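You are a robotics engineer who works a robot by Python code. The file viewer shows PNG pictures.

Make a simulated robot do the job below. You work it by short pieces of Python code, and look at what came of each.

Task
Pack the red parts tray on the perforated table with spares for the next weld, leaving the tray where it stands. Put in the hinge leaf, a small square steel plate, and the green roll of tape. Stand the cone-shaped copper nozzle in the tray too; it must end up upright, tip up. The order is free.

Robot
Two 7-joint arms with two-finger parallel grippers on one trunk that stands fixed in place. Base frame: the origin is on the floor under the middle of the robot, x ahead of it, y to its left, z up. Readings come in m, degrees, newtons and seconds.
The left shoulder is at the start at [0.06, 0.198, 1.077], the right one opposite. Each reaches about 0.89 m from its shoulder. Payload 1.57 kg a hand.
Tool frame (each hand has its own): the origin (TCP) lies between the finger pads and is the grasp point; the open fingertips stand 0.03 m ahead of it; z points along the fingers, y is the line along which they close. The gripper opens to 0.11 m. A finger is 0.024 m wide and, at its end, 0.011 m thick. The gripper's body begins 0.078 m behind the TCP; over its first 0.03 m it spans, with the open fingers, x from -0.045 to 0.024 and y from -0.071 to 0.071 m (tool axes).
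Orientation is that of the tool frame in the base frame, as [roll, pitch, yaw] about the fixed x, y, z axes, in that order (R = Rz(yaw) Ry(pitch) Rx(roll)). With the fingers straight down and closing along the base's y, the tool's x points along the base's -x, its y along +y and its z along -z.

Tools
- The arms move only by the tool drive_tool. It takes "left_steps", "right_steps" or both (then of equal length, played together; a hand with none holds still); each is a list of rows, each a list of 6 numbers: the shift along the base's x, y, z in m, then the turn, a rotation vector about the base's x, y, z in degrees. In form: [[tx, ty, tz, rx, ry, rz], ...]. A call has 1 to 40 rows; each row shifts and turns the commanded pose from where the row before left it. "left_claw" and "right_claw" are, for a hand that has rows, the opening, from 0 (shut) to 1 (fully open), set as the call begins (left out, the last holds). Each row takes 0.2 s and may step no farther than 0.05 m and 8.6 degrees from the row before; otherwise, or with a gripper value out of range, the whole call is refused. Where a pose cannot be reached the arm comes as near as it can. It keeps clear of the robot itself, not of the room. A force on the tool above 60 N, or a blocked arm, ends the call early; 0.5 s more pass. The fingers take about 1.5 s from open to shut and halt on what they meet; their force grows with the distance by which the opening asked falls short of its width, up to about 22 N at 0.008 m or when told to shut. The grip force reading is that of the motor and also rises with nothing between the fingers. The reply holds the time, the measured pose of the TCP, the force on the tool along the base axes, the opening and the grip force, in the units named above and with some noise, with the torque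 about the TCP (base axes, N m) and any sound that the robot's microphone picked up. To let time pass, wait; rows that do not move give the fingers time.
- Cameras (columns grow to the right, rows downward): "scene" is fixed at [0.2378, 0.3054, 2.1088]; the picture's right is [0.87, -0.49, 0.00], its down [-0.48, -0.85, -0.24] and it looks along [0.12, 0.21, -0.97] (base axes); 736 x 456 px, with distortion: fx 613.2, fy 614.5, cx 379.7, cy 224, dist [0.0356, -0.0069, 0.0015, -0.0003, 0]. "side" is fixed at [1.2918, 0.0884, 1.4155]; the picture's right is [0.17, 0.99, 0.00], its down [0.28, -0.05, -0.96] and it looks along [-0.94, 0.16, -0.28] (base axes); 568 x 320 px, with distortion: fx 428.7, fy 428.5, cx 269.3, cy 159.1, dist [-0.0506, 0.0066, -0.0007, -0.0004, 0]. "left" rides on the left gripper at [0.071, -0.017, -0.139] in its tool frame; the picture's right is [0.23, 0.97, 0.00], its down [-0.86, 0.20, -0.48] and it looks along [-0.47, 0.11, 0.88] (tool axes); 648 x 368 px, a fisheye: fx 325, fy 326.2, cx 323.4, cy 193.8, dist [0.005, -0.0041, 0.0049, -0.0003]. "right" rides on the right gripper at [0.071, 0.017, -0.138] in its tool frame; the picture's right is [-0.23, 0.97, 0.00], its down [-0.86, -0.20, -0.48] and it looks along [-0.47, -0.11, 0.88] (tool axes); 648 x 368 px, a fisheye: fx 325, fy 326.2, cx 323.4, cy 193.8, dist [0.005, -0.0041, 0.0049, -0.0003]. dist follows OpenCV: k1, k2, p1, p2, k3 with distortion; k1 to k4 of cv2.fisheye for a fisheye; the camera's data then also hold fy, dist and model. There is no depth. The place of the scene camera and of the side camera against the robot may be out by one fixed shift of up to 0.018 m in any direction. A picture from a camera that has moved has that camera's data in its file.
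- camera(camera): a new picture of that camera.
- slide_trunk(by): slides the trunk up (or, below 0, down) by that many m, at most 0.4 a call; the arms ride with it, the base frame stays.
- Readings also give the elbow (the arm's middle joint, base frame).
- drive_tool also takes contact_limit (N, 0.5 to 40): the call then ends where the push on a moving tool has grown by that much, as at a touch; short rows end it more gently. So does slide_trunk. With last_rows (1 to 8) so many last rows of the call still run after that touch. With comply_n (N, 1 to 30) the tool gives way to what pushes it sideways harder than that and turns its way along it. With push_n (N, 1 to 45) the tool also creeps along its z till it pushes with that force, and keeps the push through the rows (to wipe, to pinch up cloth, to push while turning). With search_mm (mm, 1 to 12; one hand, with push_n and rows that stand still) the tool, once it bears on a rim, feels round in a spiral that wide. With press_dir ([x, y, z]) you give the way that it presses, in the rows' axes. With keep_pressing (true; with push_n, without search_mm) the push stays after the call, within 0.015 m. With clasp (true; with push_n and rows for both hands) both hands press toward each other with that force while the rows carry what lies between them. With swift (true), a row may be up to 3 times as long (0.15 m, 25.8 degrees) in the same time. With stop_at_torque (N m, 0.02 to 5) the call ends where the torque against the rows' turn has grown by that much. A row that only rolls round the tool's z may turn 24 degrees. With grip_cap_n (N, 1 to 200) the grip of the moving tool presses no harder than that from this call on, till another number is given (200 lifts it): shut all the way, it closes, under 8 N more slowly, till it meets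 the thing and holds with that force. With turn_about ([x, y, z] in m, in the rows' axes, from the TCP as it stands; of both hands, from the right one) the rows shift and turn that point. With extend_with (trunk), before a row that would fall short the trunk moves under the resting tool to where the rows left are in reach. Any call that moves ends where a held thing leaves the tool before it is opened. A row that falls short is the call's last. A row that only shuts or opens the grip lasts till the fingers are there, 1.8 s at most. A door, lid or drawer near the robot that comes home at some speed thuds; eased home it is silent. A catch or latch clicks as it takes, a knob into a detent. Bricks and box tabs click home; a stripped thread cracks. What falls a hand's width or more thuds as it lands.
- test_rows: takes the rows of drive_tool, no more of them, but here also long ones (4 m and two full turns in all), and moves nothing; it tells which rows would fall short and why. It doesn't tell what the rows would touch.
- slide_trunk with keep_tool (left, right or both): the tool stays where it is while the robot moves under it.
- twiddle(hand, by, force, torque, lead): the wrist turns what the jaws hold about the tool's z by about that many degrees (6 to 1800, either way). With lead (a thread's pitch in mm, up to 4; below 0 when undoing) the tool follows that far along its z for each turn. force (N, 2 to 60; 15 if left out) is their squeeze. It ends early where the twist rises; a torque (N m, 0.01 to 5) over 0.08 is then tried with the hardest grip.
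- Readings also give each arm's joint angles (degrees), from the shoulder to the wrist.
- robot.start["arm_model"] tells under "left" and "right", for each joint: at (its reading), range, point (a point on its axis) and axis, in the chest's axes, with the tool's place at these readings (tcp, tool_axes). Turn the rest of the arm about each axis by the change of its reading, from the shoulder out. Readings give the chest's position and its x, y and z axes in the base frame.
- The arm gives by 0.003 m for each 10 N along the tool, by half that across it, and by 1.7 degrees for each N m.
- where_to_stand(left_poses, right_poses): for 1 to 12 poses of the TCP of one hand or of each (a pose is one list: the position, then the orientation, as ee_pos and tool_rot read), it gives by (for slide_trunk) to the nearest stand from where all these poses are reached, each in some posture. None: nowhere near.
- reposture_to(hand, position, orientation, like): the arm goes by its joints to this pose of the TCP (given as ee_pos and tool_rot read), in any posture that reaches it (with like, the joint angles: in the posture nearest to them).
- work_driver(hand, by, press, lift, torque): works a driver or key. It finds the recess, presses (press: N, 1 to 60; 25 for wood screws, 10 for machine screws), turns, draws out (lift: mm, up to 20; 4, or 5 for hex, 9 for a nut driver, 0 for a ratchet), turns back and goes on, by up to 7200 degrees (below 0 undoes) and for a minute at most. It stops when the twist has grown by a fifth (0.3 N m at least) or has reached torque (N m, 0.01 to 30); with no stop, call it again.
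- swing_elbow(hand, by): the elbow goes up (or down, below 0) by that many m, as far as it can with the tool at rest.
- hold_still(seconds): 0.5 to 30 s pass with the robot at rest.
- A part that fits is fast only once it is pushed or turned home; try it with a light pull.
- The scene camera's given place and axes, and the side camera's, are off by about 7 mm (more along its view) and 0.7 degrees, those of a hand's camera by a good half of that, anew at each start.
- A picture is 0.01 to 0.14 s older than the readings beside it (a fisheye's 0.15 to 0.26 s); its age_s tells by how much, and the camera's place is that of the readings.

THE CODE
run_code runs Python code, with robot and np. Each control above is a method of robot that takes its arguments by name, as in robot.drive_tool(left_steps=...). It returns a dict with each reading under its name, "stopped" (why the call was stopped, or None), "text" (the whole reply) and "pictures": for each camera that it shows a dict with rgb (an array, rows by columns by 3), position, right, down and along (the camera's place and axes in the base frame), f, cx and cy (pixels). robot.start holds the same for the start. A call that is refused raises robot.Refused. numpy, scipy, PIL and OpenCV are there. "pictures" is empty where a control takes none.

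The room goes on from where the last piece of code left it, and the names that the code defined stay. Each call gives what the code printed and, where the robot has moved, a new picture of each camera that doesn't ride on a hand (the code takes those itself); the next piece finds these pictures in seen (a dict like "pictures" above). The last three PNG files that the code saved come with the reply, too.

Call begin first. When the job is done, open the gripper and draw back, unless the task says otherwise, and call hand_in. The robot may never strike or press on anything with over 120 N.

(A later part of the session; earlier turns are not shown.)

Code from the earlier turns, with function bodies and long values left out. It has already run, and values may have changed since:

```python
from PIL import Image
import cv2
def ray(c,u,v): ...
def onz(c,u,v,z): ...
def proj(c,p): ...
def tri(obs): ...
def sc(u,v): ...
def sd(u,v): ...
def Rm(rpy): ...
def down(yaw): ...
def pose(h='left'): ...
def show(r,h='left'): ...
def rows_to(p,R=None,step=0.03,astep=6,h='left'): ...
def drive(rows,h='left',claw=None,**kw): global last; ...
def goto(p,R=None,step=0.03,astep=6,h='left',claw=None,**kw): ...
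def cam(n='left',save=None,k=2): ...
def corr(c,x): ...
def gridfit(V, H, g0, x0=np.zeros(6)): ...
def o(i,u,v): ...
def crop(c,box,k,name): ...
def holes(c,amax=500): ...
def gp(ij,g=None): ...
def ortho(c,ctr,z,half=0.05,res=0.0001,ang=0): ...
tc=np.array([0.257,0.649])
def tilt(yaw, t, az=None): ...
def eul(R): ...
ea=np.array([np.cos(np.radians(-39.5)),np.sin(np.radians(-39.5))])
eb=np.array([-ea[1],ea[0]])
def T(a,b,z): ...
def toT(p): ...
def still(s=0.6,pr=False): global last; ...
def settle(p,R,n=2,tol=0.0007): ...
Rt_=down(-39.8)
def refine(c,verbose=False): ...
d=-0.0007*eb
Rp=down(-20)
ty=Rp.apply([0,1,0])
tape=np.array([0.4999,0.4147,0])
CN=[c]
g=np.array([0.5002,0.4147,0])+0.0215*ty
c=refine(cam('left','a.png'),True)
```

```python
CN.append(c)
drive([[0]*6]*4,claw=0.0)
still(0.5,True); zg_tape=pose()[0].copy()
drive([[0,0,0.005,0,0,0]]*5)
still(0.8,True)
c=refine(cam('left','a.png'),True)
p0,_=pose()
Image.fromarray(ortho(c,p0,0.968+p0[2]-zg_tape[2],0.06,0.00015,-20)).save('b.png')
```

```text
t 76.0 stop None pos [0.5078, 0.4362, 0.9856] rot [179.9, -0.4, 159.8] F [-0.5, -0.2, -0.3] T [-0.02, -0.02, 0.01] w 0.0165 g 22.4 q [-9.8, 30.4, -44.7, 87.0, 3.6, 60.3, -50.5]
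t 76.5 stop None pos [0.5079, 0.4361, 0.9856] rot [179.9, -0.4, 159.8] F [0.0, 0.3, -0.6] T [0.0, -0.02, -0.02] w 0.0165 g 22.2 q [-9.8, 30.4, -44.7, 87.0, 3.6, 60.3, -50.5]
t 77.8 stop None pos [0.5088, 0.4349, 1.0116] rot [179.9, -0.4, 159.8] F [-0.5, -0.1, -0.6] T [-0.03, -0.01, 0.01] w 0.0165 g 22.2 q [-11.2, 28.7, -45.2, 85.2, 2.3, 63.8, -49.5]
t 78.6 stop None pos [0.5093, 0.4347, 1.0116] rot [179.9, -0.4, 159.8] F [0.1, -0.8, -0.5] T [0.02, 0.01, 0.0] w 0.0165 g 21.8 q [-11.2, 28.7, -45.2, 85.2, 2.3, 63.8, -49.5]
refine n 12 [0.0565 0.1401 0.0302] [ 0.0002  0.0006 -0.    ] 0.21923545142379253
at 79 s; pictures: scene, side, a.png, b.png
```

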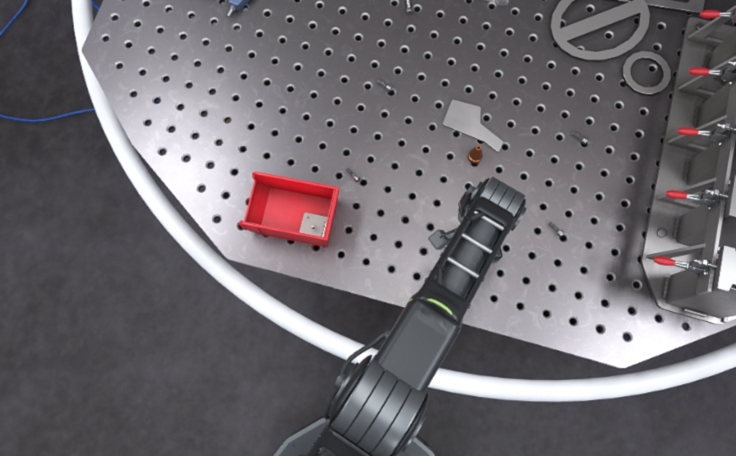

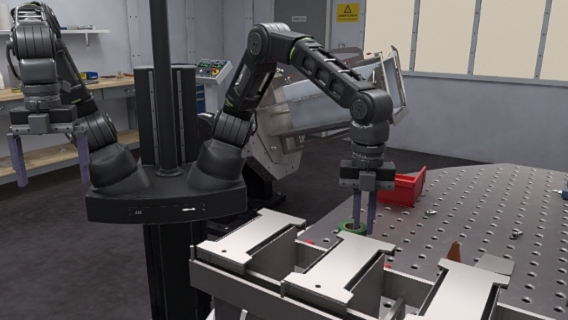

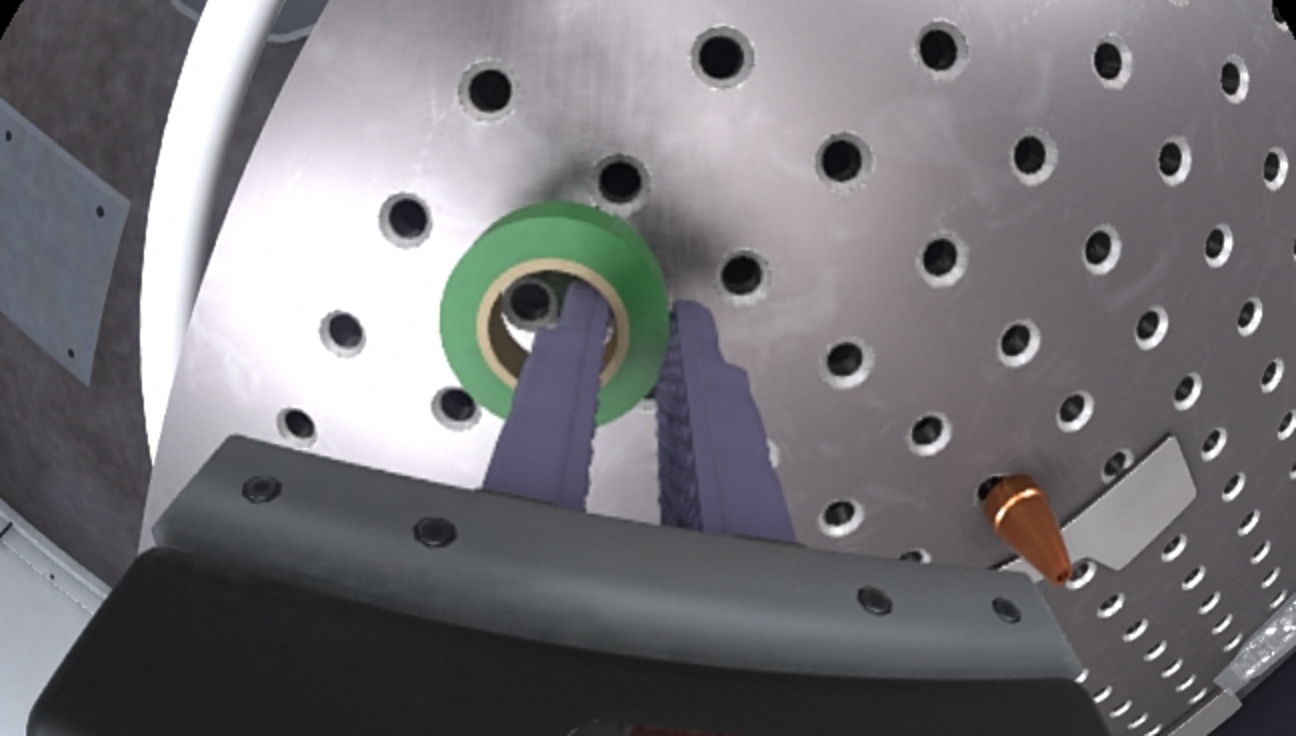

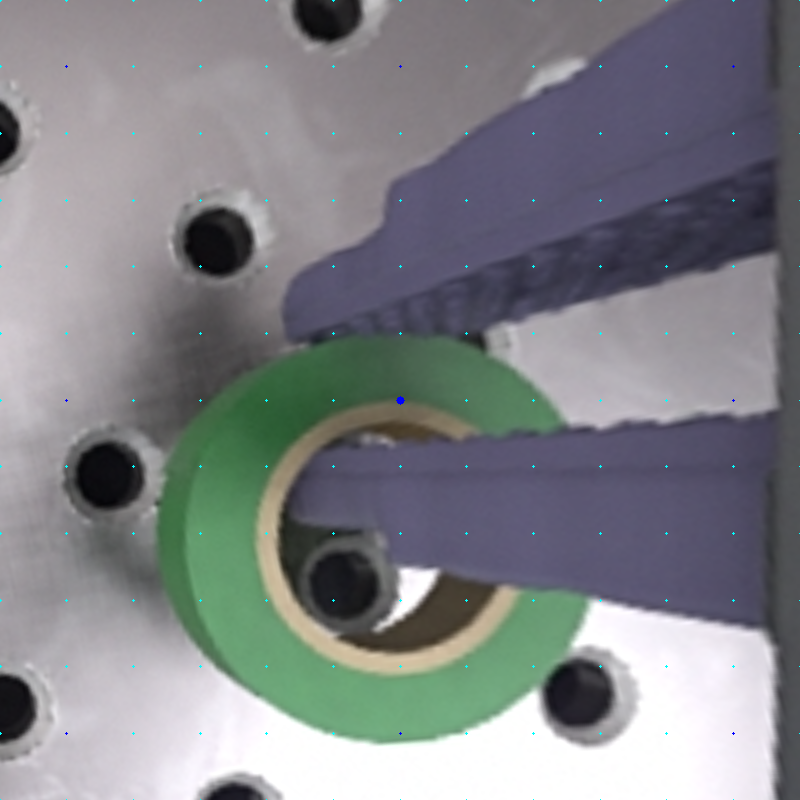

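```python
CN.append(c)
goto([0.49,0.44,1.085],Rp,step=0.015)
print(robot.test_rows(left_steps=rows_to(T(-0.026,0.018,1.08),Rt_,0.02,3))['text'])
goto([0.36,0.56,1.085],down(-30),step=0.02,astep=3)
goto(T(-0.026,0.018,1.08),Rt_,step=0.02,astep=3)
still(0.7,True);print(toT(pose()[0]))
c=refine(cam('left','a.png'),True)
Image.fromarray(np.hstack([ortho(c,tc,1.0245,0.1,0.00025,-39.5),ortho(c,tc,0.968+pose()[0][2]-zg_tape[2],0.1,0.00025,-39.5)])).save('b.png')
```

```text
t 80.2 stop None pos [0.4886, 0.4396, 1.0862] rot [-179.9, 0.0, 160.2] F [0.2, -1.1, -0.9] T [-0.05, -0.02, 0.02] w 0.0162 g 21.8 q [-16.5, 21.2, -48.5, 82.5, -1.7, 73.2, -48.2]
every row is in reach
t 82.6 stop None pos [0.3608, 0.5607, 1.0836] rot [-179.8, 0.1, 150.2] F [0.2, 0.0, -0.1] T [0.04, 0.0, -0.01] w 0.0162 g 22.0 q [-4.2, 9.1, -52.3, 88.3, -6.6, 71.5, -75.4]
t 84.9 stop None pos [0.2492, 0.6821, 1.0803] rot [179.8, 0.0, 140.1] F [0.5, -0.8, -0.3] T [0.03, 0.02, 0.01] w 0.0162 g 21.8 q [22.8, 16.7, -53.8, 75.1, 8.1, 75.3, -113.8]
t 85.6 stop None pos [0.2492, 0.6822, 1.0803] rot [179.8, 0.0, 140.1] F [-0.2, 0.4, -0.4] T [0.03, 0.01, 0.01] w 0.0162 g 22.1 q [22.8, 16.7, -53.8, 75.1, 8.1, 75.4, -113.7]
[-0.0271  0.0207  1.0803]
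refine n 13 [0.1329 0.0555 0.091 ] [ 0.0005 -0.0001  0.0005] 0.21565839868739445
at 86 s; pictures: scene, side, a.png, b.png
```

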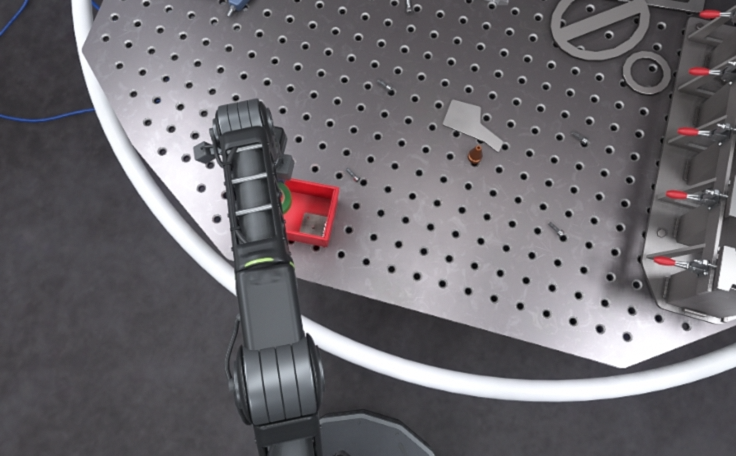

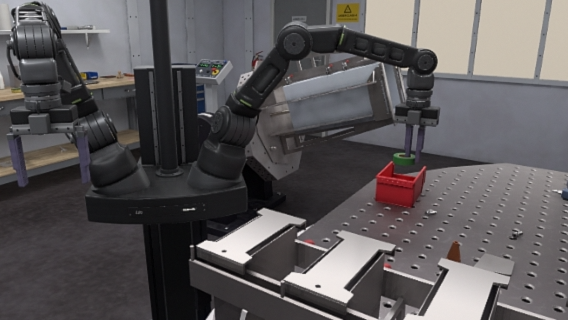

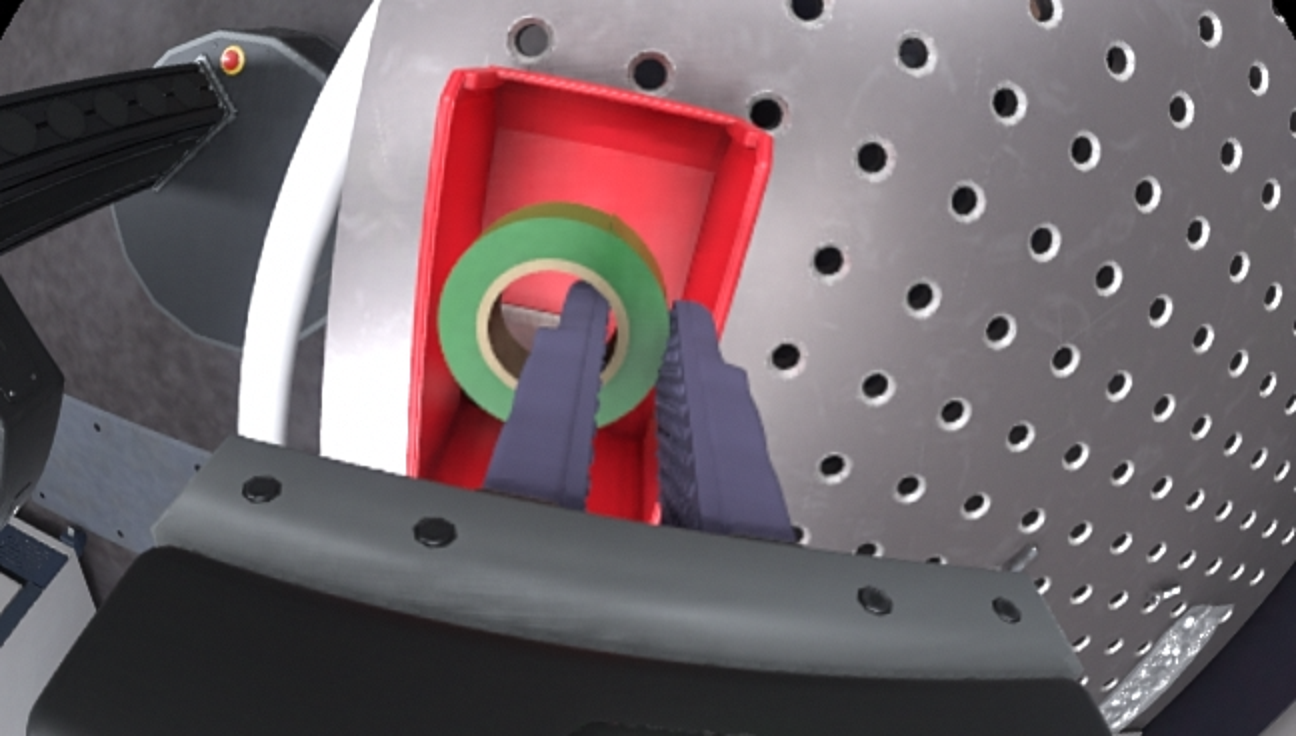

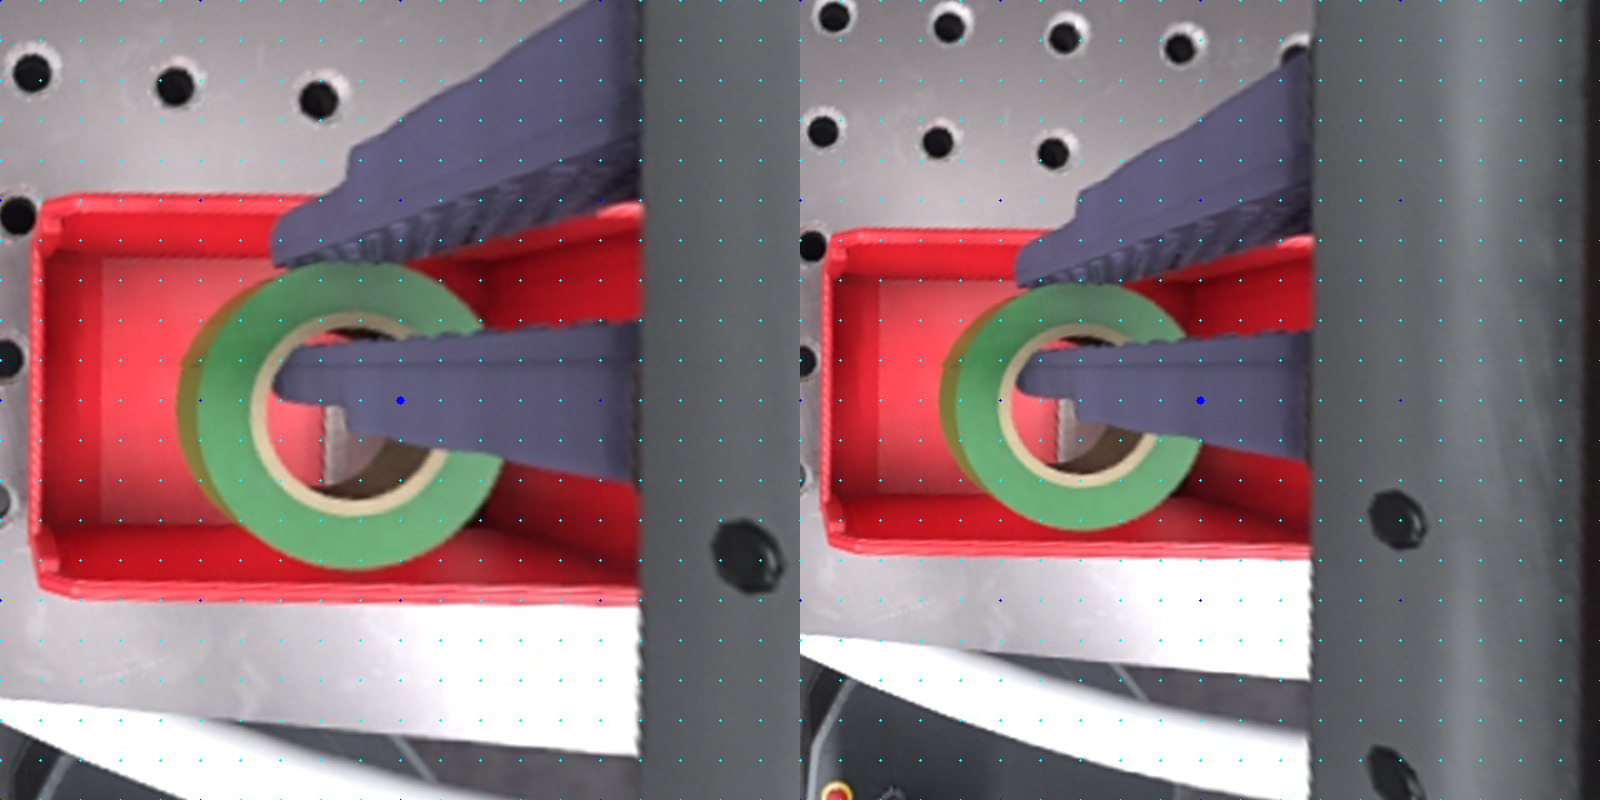

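```python
r=goto(T(-0.025,0.015,1.005),Rt_,step=0.005,contact_limit=3)
print(toT(pose()[0]))
if not r['stopped']:
    r=goto(T(-0.026,0.012,0.997),Rt_,step=0.002,contact_limit=2.5)
    print(toT(pose()[0]))
if not r['stopped']:
    r=drive([[0,0,-0.001,0,0,0]]*14,contact_limit=2.5)
still(0.6,True);print(toT(pose()[0]),zg_tape)
c=refine(cam('left','a.png'))
Image.fromarray(ortho(c,tc,0.971,0.1,0.0002,-39.5)).save('b.png')
```

```text
t 89.4 stop None pos [0.2465, 0.6734, 1.0042] rot [-179.9, 0.0, 140.2] F [-0.7, 0.6, -1.1] T [0.02, 0.01, 0.03] w 0.0161 g 22.2 q [23.5, 19.9, -53.9, 85.0, 11.5, 63.6, -116.2]
[-0.0236  0.0121  1.0042]
t 91.1 stop None pos [0.2448, 0.6748, 0.9979] rot [180.0, 0.1, 140.2] F [0.1, 0.5, -0.6] T [-0.01, -0.02, -0.01] w 0.0161 g 22.1 q [24.4, 20.6, -53.5, 85.3, 12.2, 62.7, -116.8]
[-0.0258  0.0121  0.9979]
t 93.7 stop stopped in row 10 (left hand): the force on the tool changed by as much as was asked; the commanded pose now lies on the row's line, as far along as the tool got pos [0.2452, 0.6746, 0.9895] rot [-179.9, 0.0, 140.2] F [-0.2, -0.6, 0.2] T [0.04, 0.02, -0.03] w 0.0161 g 21.9 q [25.1, 21.3, -53.0, 85.5, 12.8, 61.9, -117.2]
t 94.2 stop None pos [0.2434, 0.6749, 0.9891] rot [179.9, 0.0, 140.1] F [0.3, 0.8, -0.2] T [-0.03, 0.02, 0.03] w 0.0161 g 21.6 q [25.1, 21.2, -53.0, 85.8, 12.7, 61.8, -117.2]
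[-0.027   0.0113  0.9891] [0.5079 0.4361 0.9856]
at 94 s; pictures: scene, side, a.png, b.png
```

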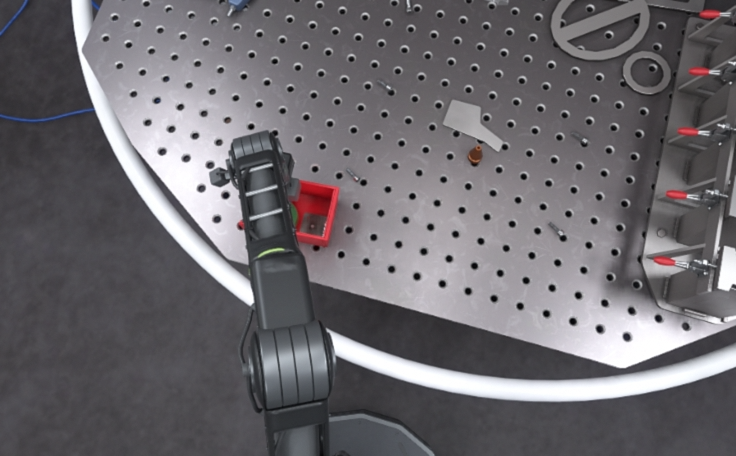

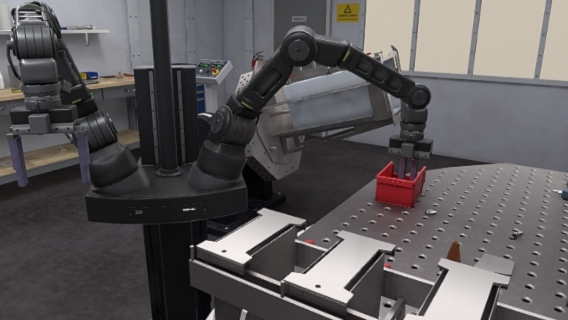

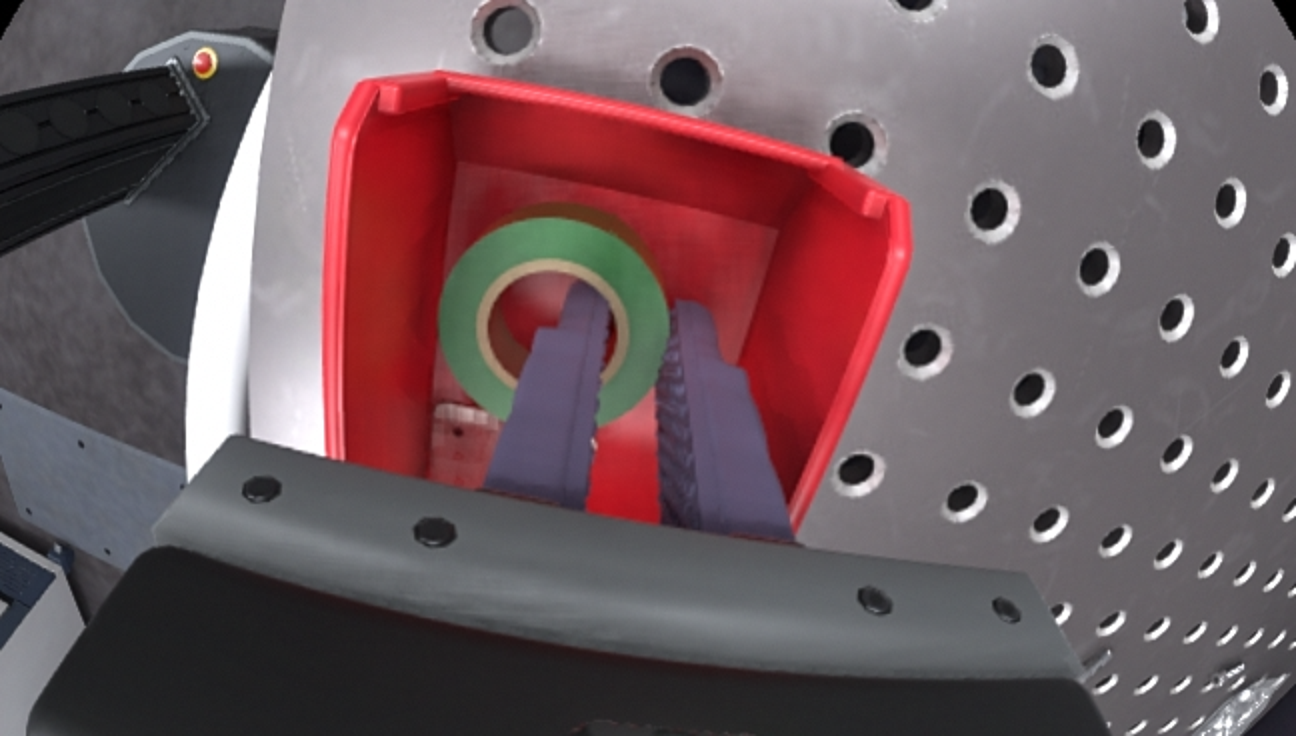

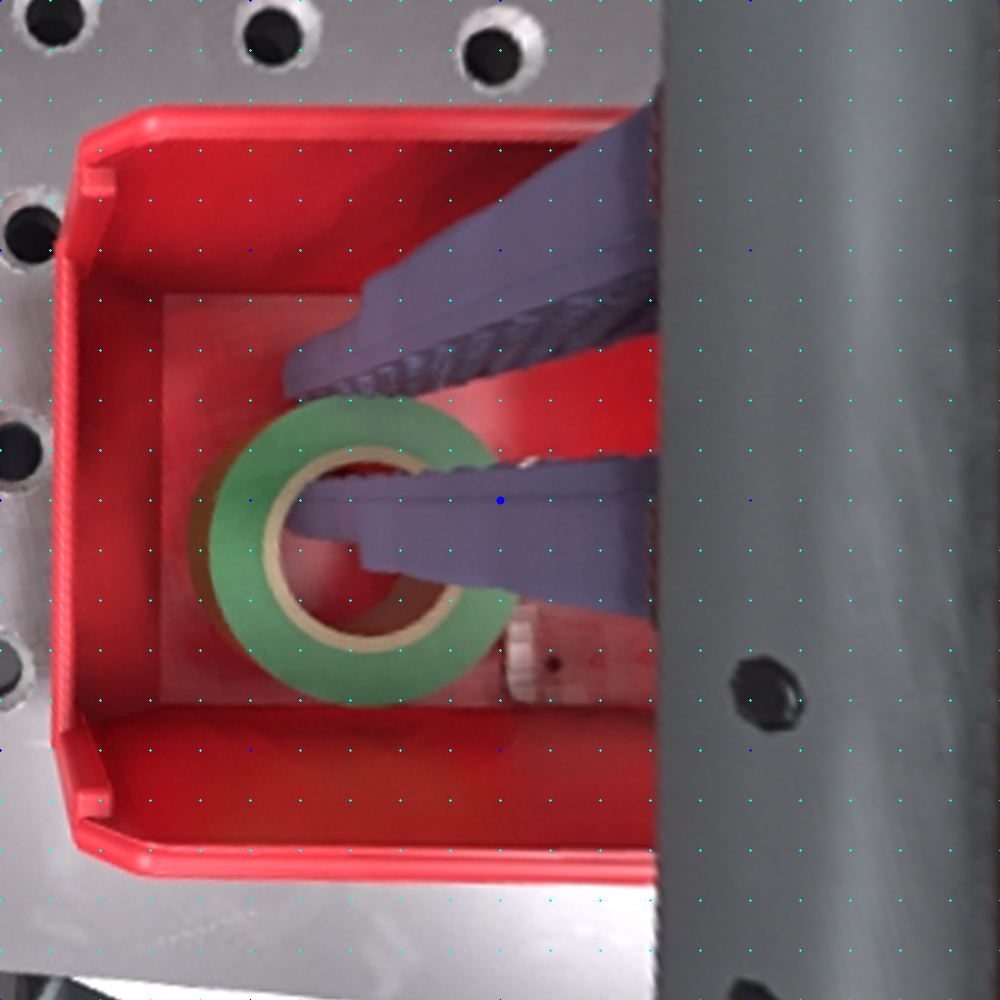

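```python
d=-0.001*ea-0.0003*eb
drive([[d[0],d[1],-0.0001,0,0,0]]*3,contact_limit=2.5)
print(toT(pose()[0]))
drive([[0]*6]*3,claw=0.028/0.11)
r=drive([[0,0,0.004,0,0,0]]*6,contact_limit=3)
goto(T(-0.025,0.012,1.08),Rt_,step=0.015)
goto(T(0.02,0.0,1.09),Rt_,step=0.015,claw=0.8)
still(0.8)
c=refine(cam('left','a.png'),True);CT=c
Image.fromarray(np.hstack([ortho(c,tc,0.954,0.1,0.00025,-39.5),ortho(c,tc,0.971,0.1,0.00025,-39.5)])).save('b.png')
```

```text
t 95.5 stop stopped in row 3 (left hand): the force on the tool changed by as much as was asked; the commanded pose now lies on the row's line, as far along as the tool got pos [0.2444, 0.6752, 0.9903] rot [-180.0, 0.0, 140.1] F [-0.3, -0.5, 0.6] T [0.0, 0.07, -0.01] w 0.0161 g 21.9 q [25.2, 21.3, -53.0, 85.6, 12.8, 61.9, -117.3]
[-0.0264  0.0122  0.9903]
t 96.4 stop None pos [0.2432, 0.6753, 0.9897] rot [-179.9, 0.0, 140.1] F [-0.2, -0.9, -1.1] T [-0.02, 0.02, -0.01] w 0.0279 g 0.0 q [25.5, 21.5, -52.9, 85.5, 12.9, 61.9, -117.5]
t 98.0 stop None pos [0.2431, 0.6768, 1.0136] rot [-180.0, 0.0, 140.1] F [0.0, -0.7, -0.2] T [0.0, 0.0, 0.01] w 0.0279 g 0.0 q [24.2, 19.5, -53.4, 83.6, 10.9, 65.1, -116.1]
t 99.5 stop None pos [0.245, 0.6726, 1.0786] rot [-180.0, -0.1, 140.1] F [-0.5, 0.5, 0.1] T [0.05, 0.0, 0.0] w 0.0279 g 0.1 q [20.5, 14.4, -54.2, 78.1, 5.8, 74.1, -112.4]
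t 100.6 stop None pos [0.2718, 0.6366, 1.0914] rot [179.9, 0.3, 140.2] F [-0.9, -1.1, -0.4] T [0.01, 0.02, 0.01] w 0.088 g 0.1 q [11.4, 8.5, -53.2, 83.3, -1.9, 73.6, -102.8]
refine n 8 [0.1534 0.0649 0.1179] [ 0.0006 -0.0003  0.0004] 0.23262072156483032
at 101 s; pictures: scene, side, a.png, b.png
```

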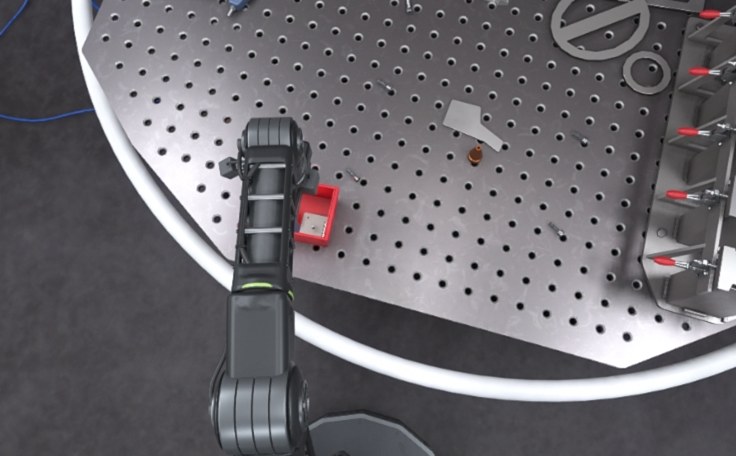

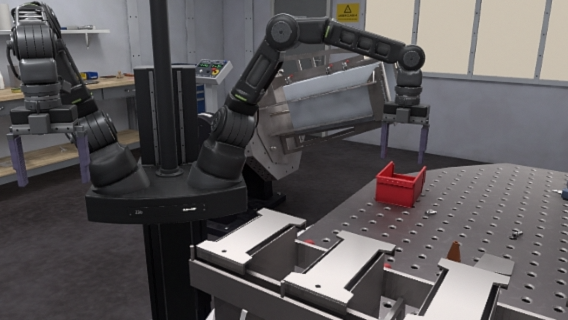

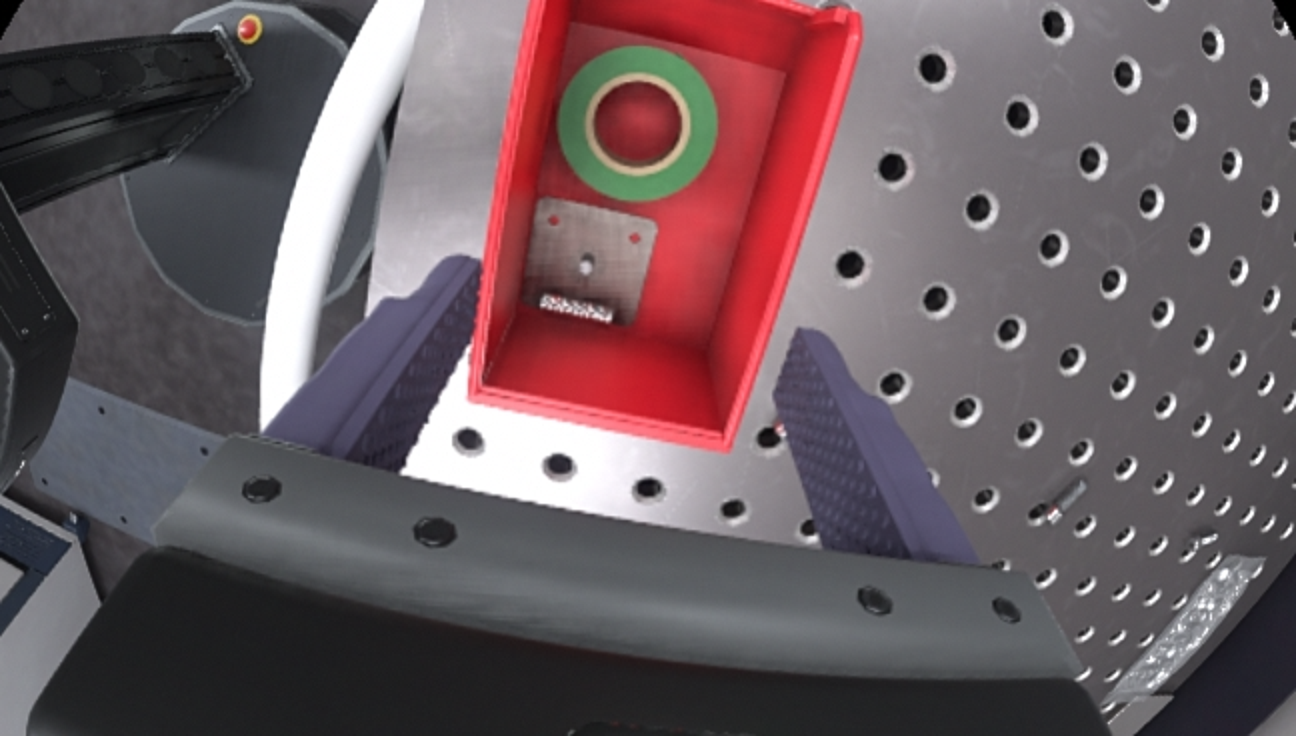

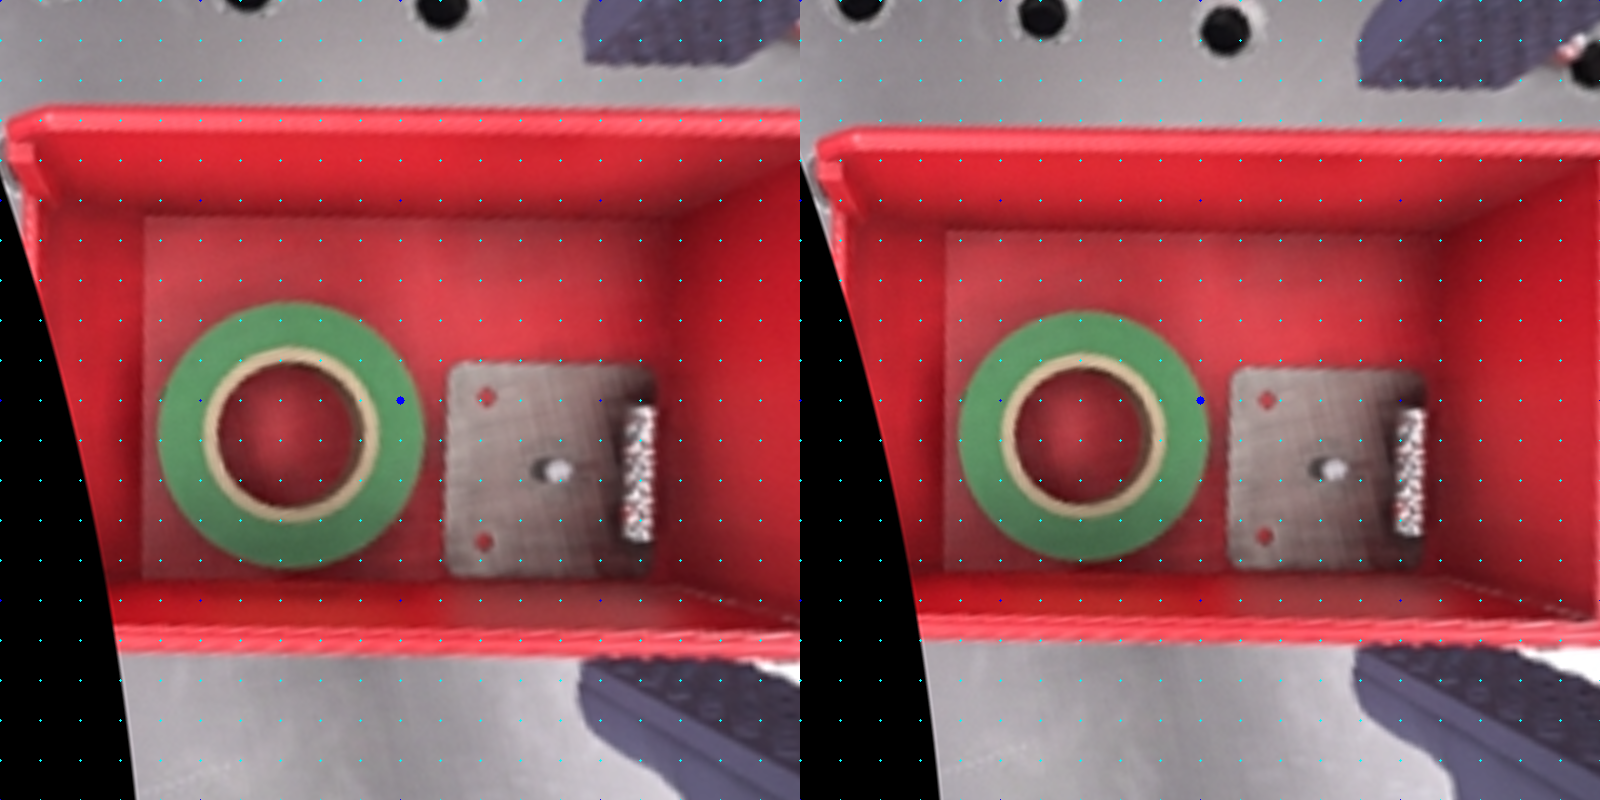

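```python
def oc(c,u,v): return (c,u/2-.25,v/2-.25)
tipN,e=tri([o(3,799,503),oc(CN[0],1039,549),oc(CN[1],1086,624),oc(CN[2],1062,576)]);print(tipN,e)
def sideview(c,ax,z0=0.94,z1=1.03,hw=0.03,res=0.00012):
    # project on the vertical plane through the axis facing the camera
    d=np.array(ax[:2])-c['position'][:2];d/=np.linalg.norm(d);e=np.array([d[1],-d[0]])
    s=np.arange(-hw,hw,res);z=np.arange(z1,z0,-res);U,Z=np.meshgrid(s,z)
    Pp=np.c_[(np.array(ax[:2])+U[...,None]*e).reshape(-1,2),Z.ravel()]
    q=proj(c,Pp).reshape(*U.shape,2).astype(np.float32)
    im=cv2.remap(c['rgb'],q[...,0],q[...,1],cv2.INTER_CUBIC).copy()
    for zz in np.arange(0.95,z1,0.01):
        for ss in np.arange(-0.02,0.021,0.01): cv2.circle(im,(int((ss+hw)/res),int((z1-zz)/res)),3 if abs(zz-0.95)<1e-6 else 1,(0,255,255),-1)
    print('elev',np.degrees(np.arctan2(c['position'][2]-0.96,np.linalg.norm(np.array(ax[:2])-c['position'][:2]))))
    return im
Image.fromarray(np.hstack([sideview(c,tipN,0.93) for c in CN])).save('a.png')
az=np.degrees(np.arctan2(tipN[1]-0.198,tipN[0]-0.06));print(az)
for t in (16,18,20,22,25):
    for z in (0.985,1.0):
        print(t,z,robot.where_to_stand(left_poses=[list(map(float,np.r_[tipN[:2]-0.03*tilt(az,t).apply([0,0,1])[:2],z]))+eul(tilt(az,t))])['text'])
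```

```text
[0.6195 0.588  1.0022] [0.0002, 0.0006, 0.0003, 0.0002]
elev 42.1308951930867
elev 35.46922530597142
elev 39.416872304888976
34.8776649718262
16 0.985 by: 0.0
16 1.0 by: None
18 0.985 by: 0.0
18 1.0 by: 0.0
20 0.985 by: 0.0
20 1.0 by: 0.0
22 0.985 by: 0.0
22 1.0 by: 0.0
25 0.985 by: 0.0
25 1.0 by: 0.0
at 101 s; pictures: scene, side, a.png
```

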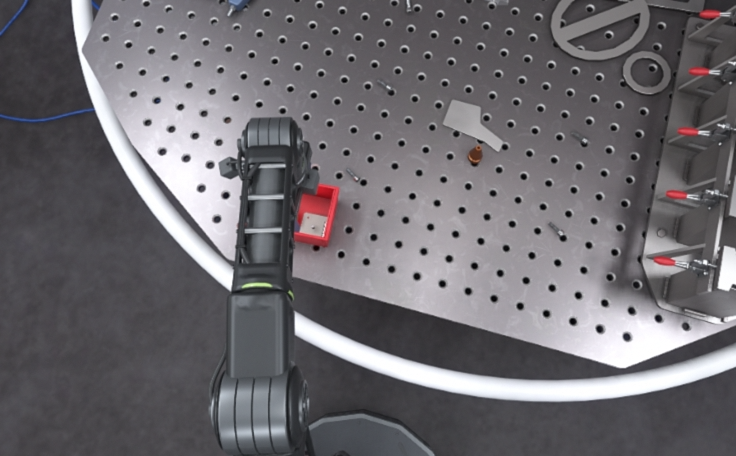

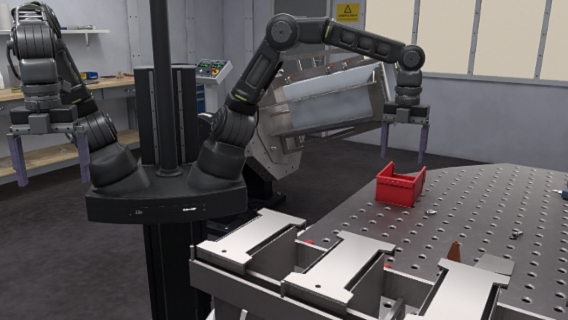

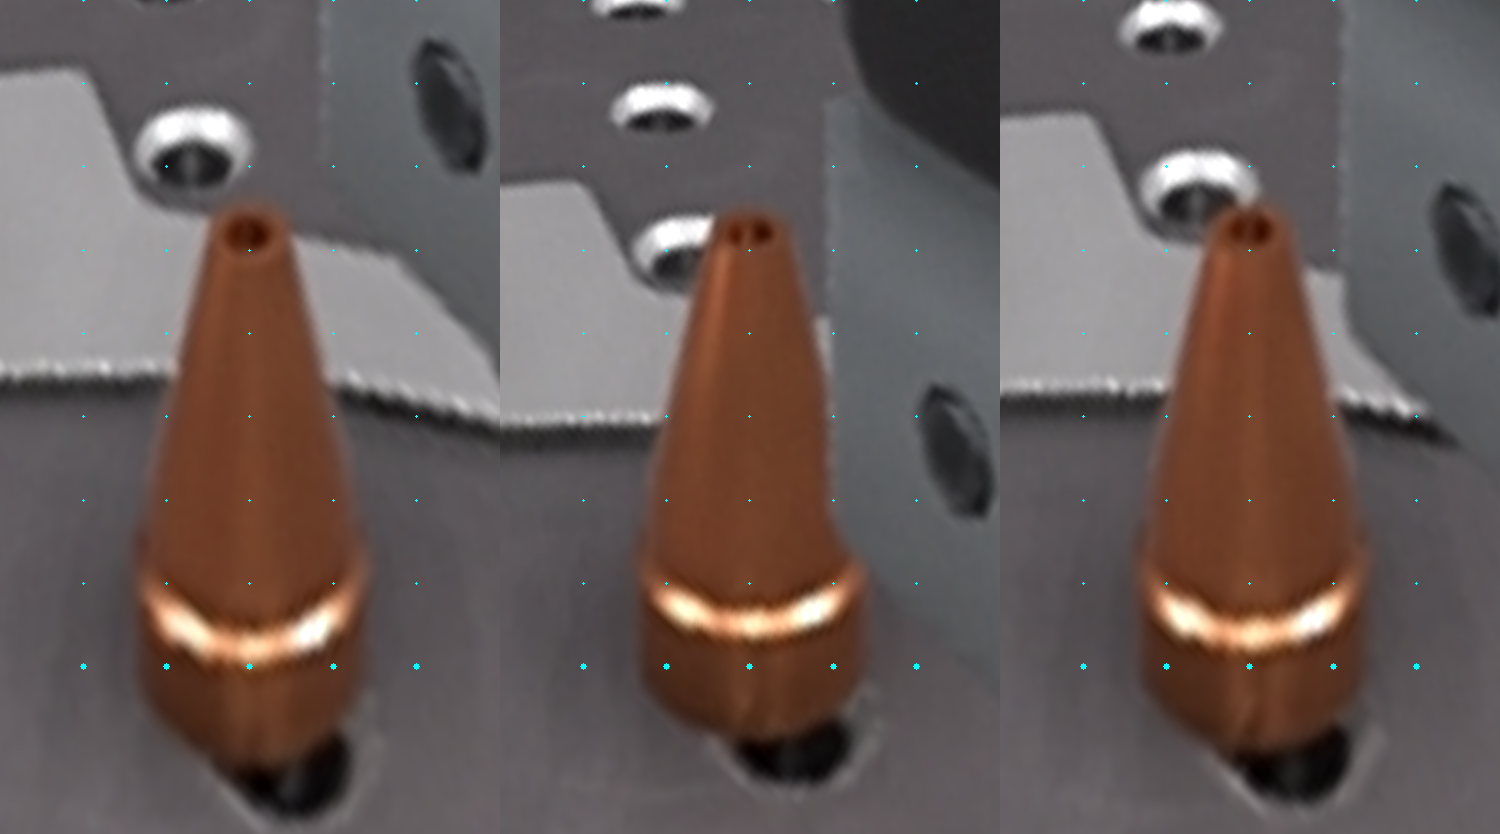

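```python
Rn=tilt(35,21);zn=Rn.apply([0,0,1]);xn=Rn.apply([1,0,0]);yn=Rn.apply([0,1,0])
print(xn,yn,zn)
N=np.array([0.6195,0.588,0.951])
# the fingertip's middle: 2 mm beyond the axis, 6 mm over the table
fw=np.array([np.cos(np.radians(35)),np.sin(np.radians(35)),0])
gN=N+0.002*fw+np.array([0,0,0.006])-0.03*zn
pre=gN-0.075*zn
print(gN,pre)
mid=[0.44,0.54,1.09]
goto(mid,tilt(10,10,35),step=0.02,astep=4)
rows=rows_to(pre,Rn,0.02,4)
print(robot.test_rows(left_steps=rows+[list(map(float,np.r_[0.015*zn,0,0,0]))]*5)['text'])
```

```text
[-0.7647 -0.5355 -0.3584] [-0.5736  0.8192  0.    ] [ 0.2936  0.2056 -0.9336]
[0.6123 0.583  0.985 ] [0.5903 0.5676 1.055 ]
t 104.4 stop None pos [0.4409, 0.5405, 1.0917] rot [175.7, 8.7, -169.9] F [0.4, -1.1, 0.9] T [0.04, 0.0, -0.01] w 0.088 g 0.0 q [-11.9, 11.8, -52.8, 88.2, -5.9, 62.1, -27.7]
every row is in reach
at 104 s; pictures: scene, side
```

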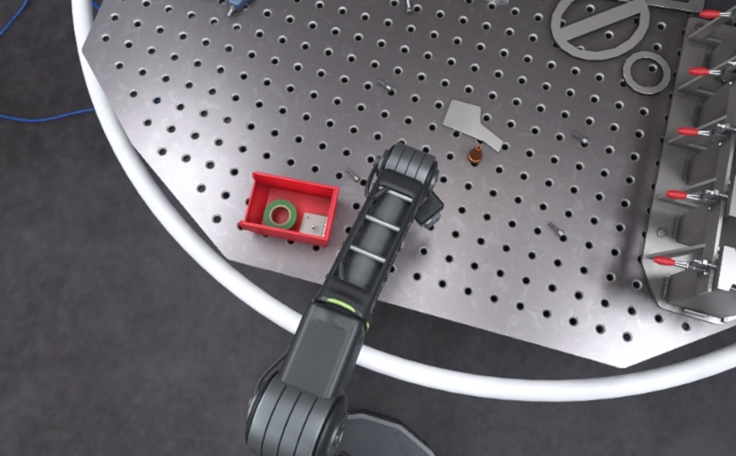

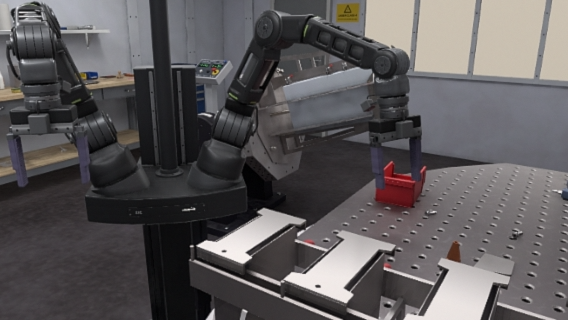

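```python
goto(pre,Rn,step=0.02,astep=4,claw=0.05/0.11)
still(0.8,True)
c=refine(cam('left','a.png'),True);CN.append(c)
Image.fromarray(np.hstack([ortho(c,N,0.951,0.05,0.00015,-55),ortho(c,N,1.002,0.05,0.00015,-55)])).save('b.png')
Image.fromarray(sideview(c,N,0.91)).save('c.png')
```

```text
t 106.5 stop None pos [0.5905, 0.5688, 1.0542] rot [179.8, 21.2, -145.4] F [0.1, 0.1, -0.5] T [-0.04, 0.02, 0.02] w 0.05 g 0.0 q [0.4, 35.9, -47.8, 66.2, 13.2, 53.4, -7.1]
t 107.3 stop None pos [0.5911, 0.5693, 1.0552] rot [179.8, 21.3, -145.4] F [0.5, 0.0, -0.3] T [0.02, 0.01, 0.01] w 0.05 g 0.0 q [0.4, 36.0, -47.7, 66.1, 13.2, 53.4, -7.2]
refine n 9 [-0.0184 -0.0226 -0.0452] [-0.0004  0.0007  0.    ] 0.1498297550088089
elev 52.15559960360148
at 107 s; pictures: scene, side, a.png, b.png, c.png
```

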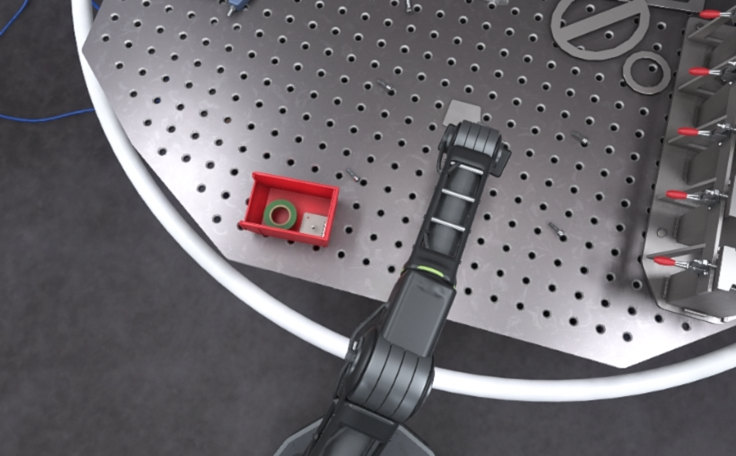

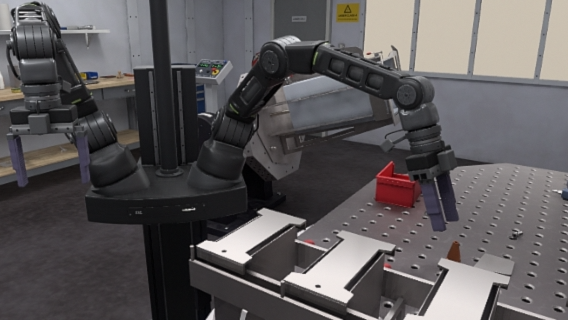

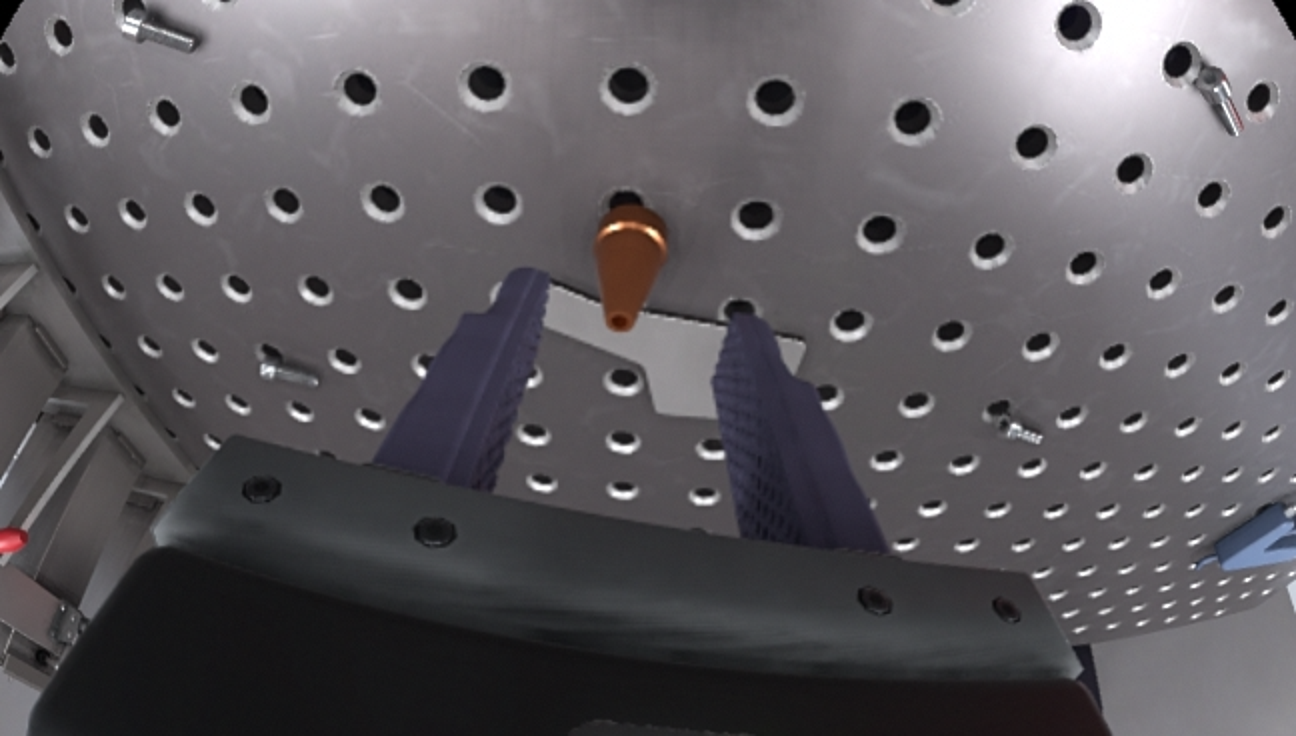

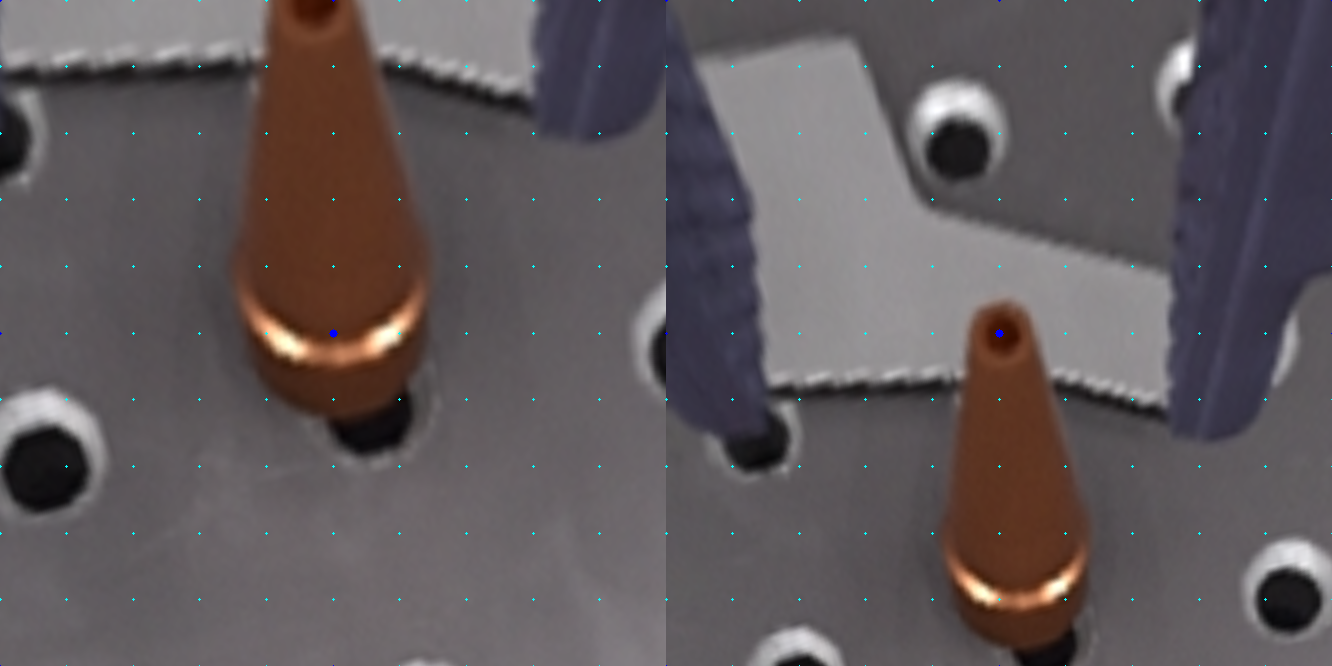

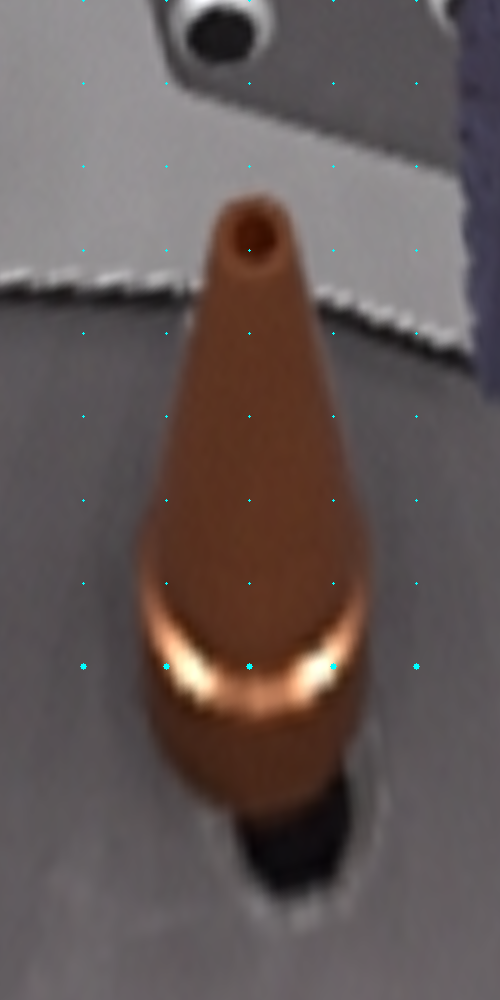

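```python
N=np.array([0.6197,0.5877,0.951])
gN=N+0.002*fw+np.array([0,0,0.006])-0.03*zn
r=goto(gN+[0,0,0.008],Rn,step=0.005,contact_limit=3,claw=0.044/0.11)
settle(gN+[0,0,0.006],Rn,n=1)
r=drive([[0,0,-0.001,0,0,0]]*10,contact_limit=2.5)
still(0.6,True);print(gN)
c=refine(cam('left','a.png'),True)
p0,R0=pose();print('axis base in tool',R0.inv().apply(N-p0))
```

```text
t 110.5 stop None pos [0.6107, 0.581, 0.9921] rot [-179.9, 21.1, -144.9] F [0.2, -0.5, 0.9] T [0.01, 0.02, -0.01] w 0.0443 g 0.0 q [7.3, 43.7, -43.6, 61.8, 17.0, 49.4, -8.2]
t 110.9 stop None pos [0.6117, 0.5833, 0.9907] rot [-179.9, 21.0, -144.9] F [0.7, -0.1, -0.3] T [-0.02, 0.01, -0.02] w 0.0443 g 0.0 q [7.8, 44.2, -43.3, 61.0, 17.2, 49.7, -8.3]
t 113.1 stop None pos [0.6123, 0.5825, 0.9815] rot [-179.9, 21.1, -144.9] F [-0.2, 1.1, 2.2] T [0.05, 0.03, -0.01] w 0.0443 g 0.1 q [8.2, 44.8, -43.0, 61.4, 17.3, 48.6, -8.4]
t 113.7 stop None pos [0.6124, 0.5825, 0.9815] rot [-179.9, 21.0, -145.0] F [-0.1, 0.8, 2.8] T [0.06, 0.04, 0.02] w 0.0443 g 0.7 q [8.2, 44.9, -43.0, 61.4, 17.3, 48.6, -8.4]
[0.6125 0.5827 0.985 ]
refine n 4 [-0.0191 -0.0547  0.0359] [ 0.     -0.      0.0008] 1.7541592171115399
axis base in tool [0.0026 0.0001 0.0317]
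at 114 s; pictures: scene, side, a.png
```

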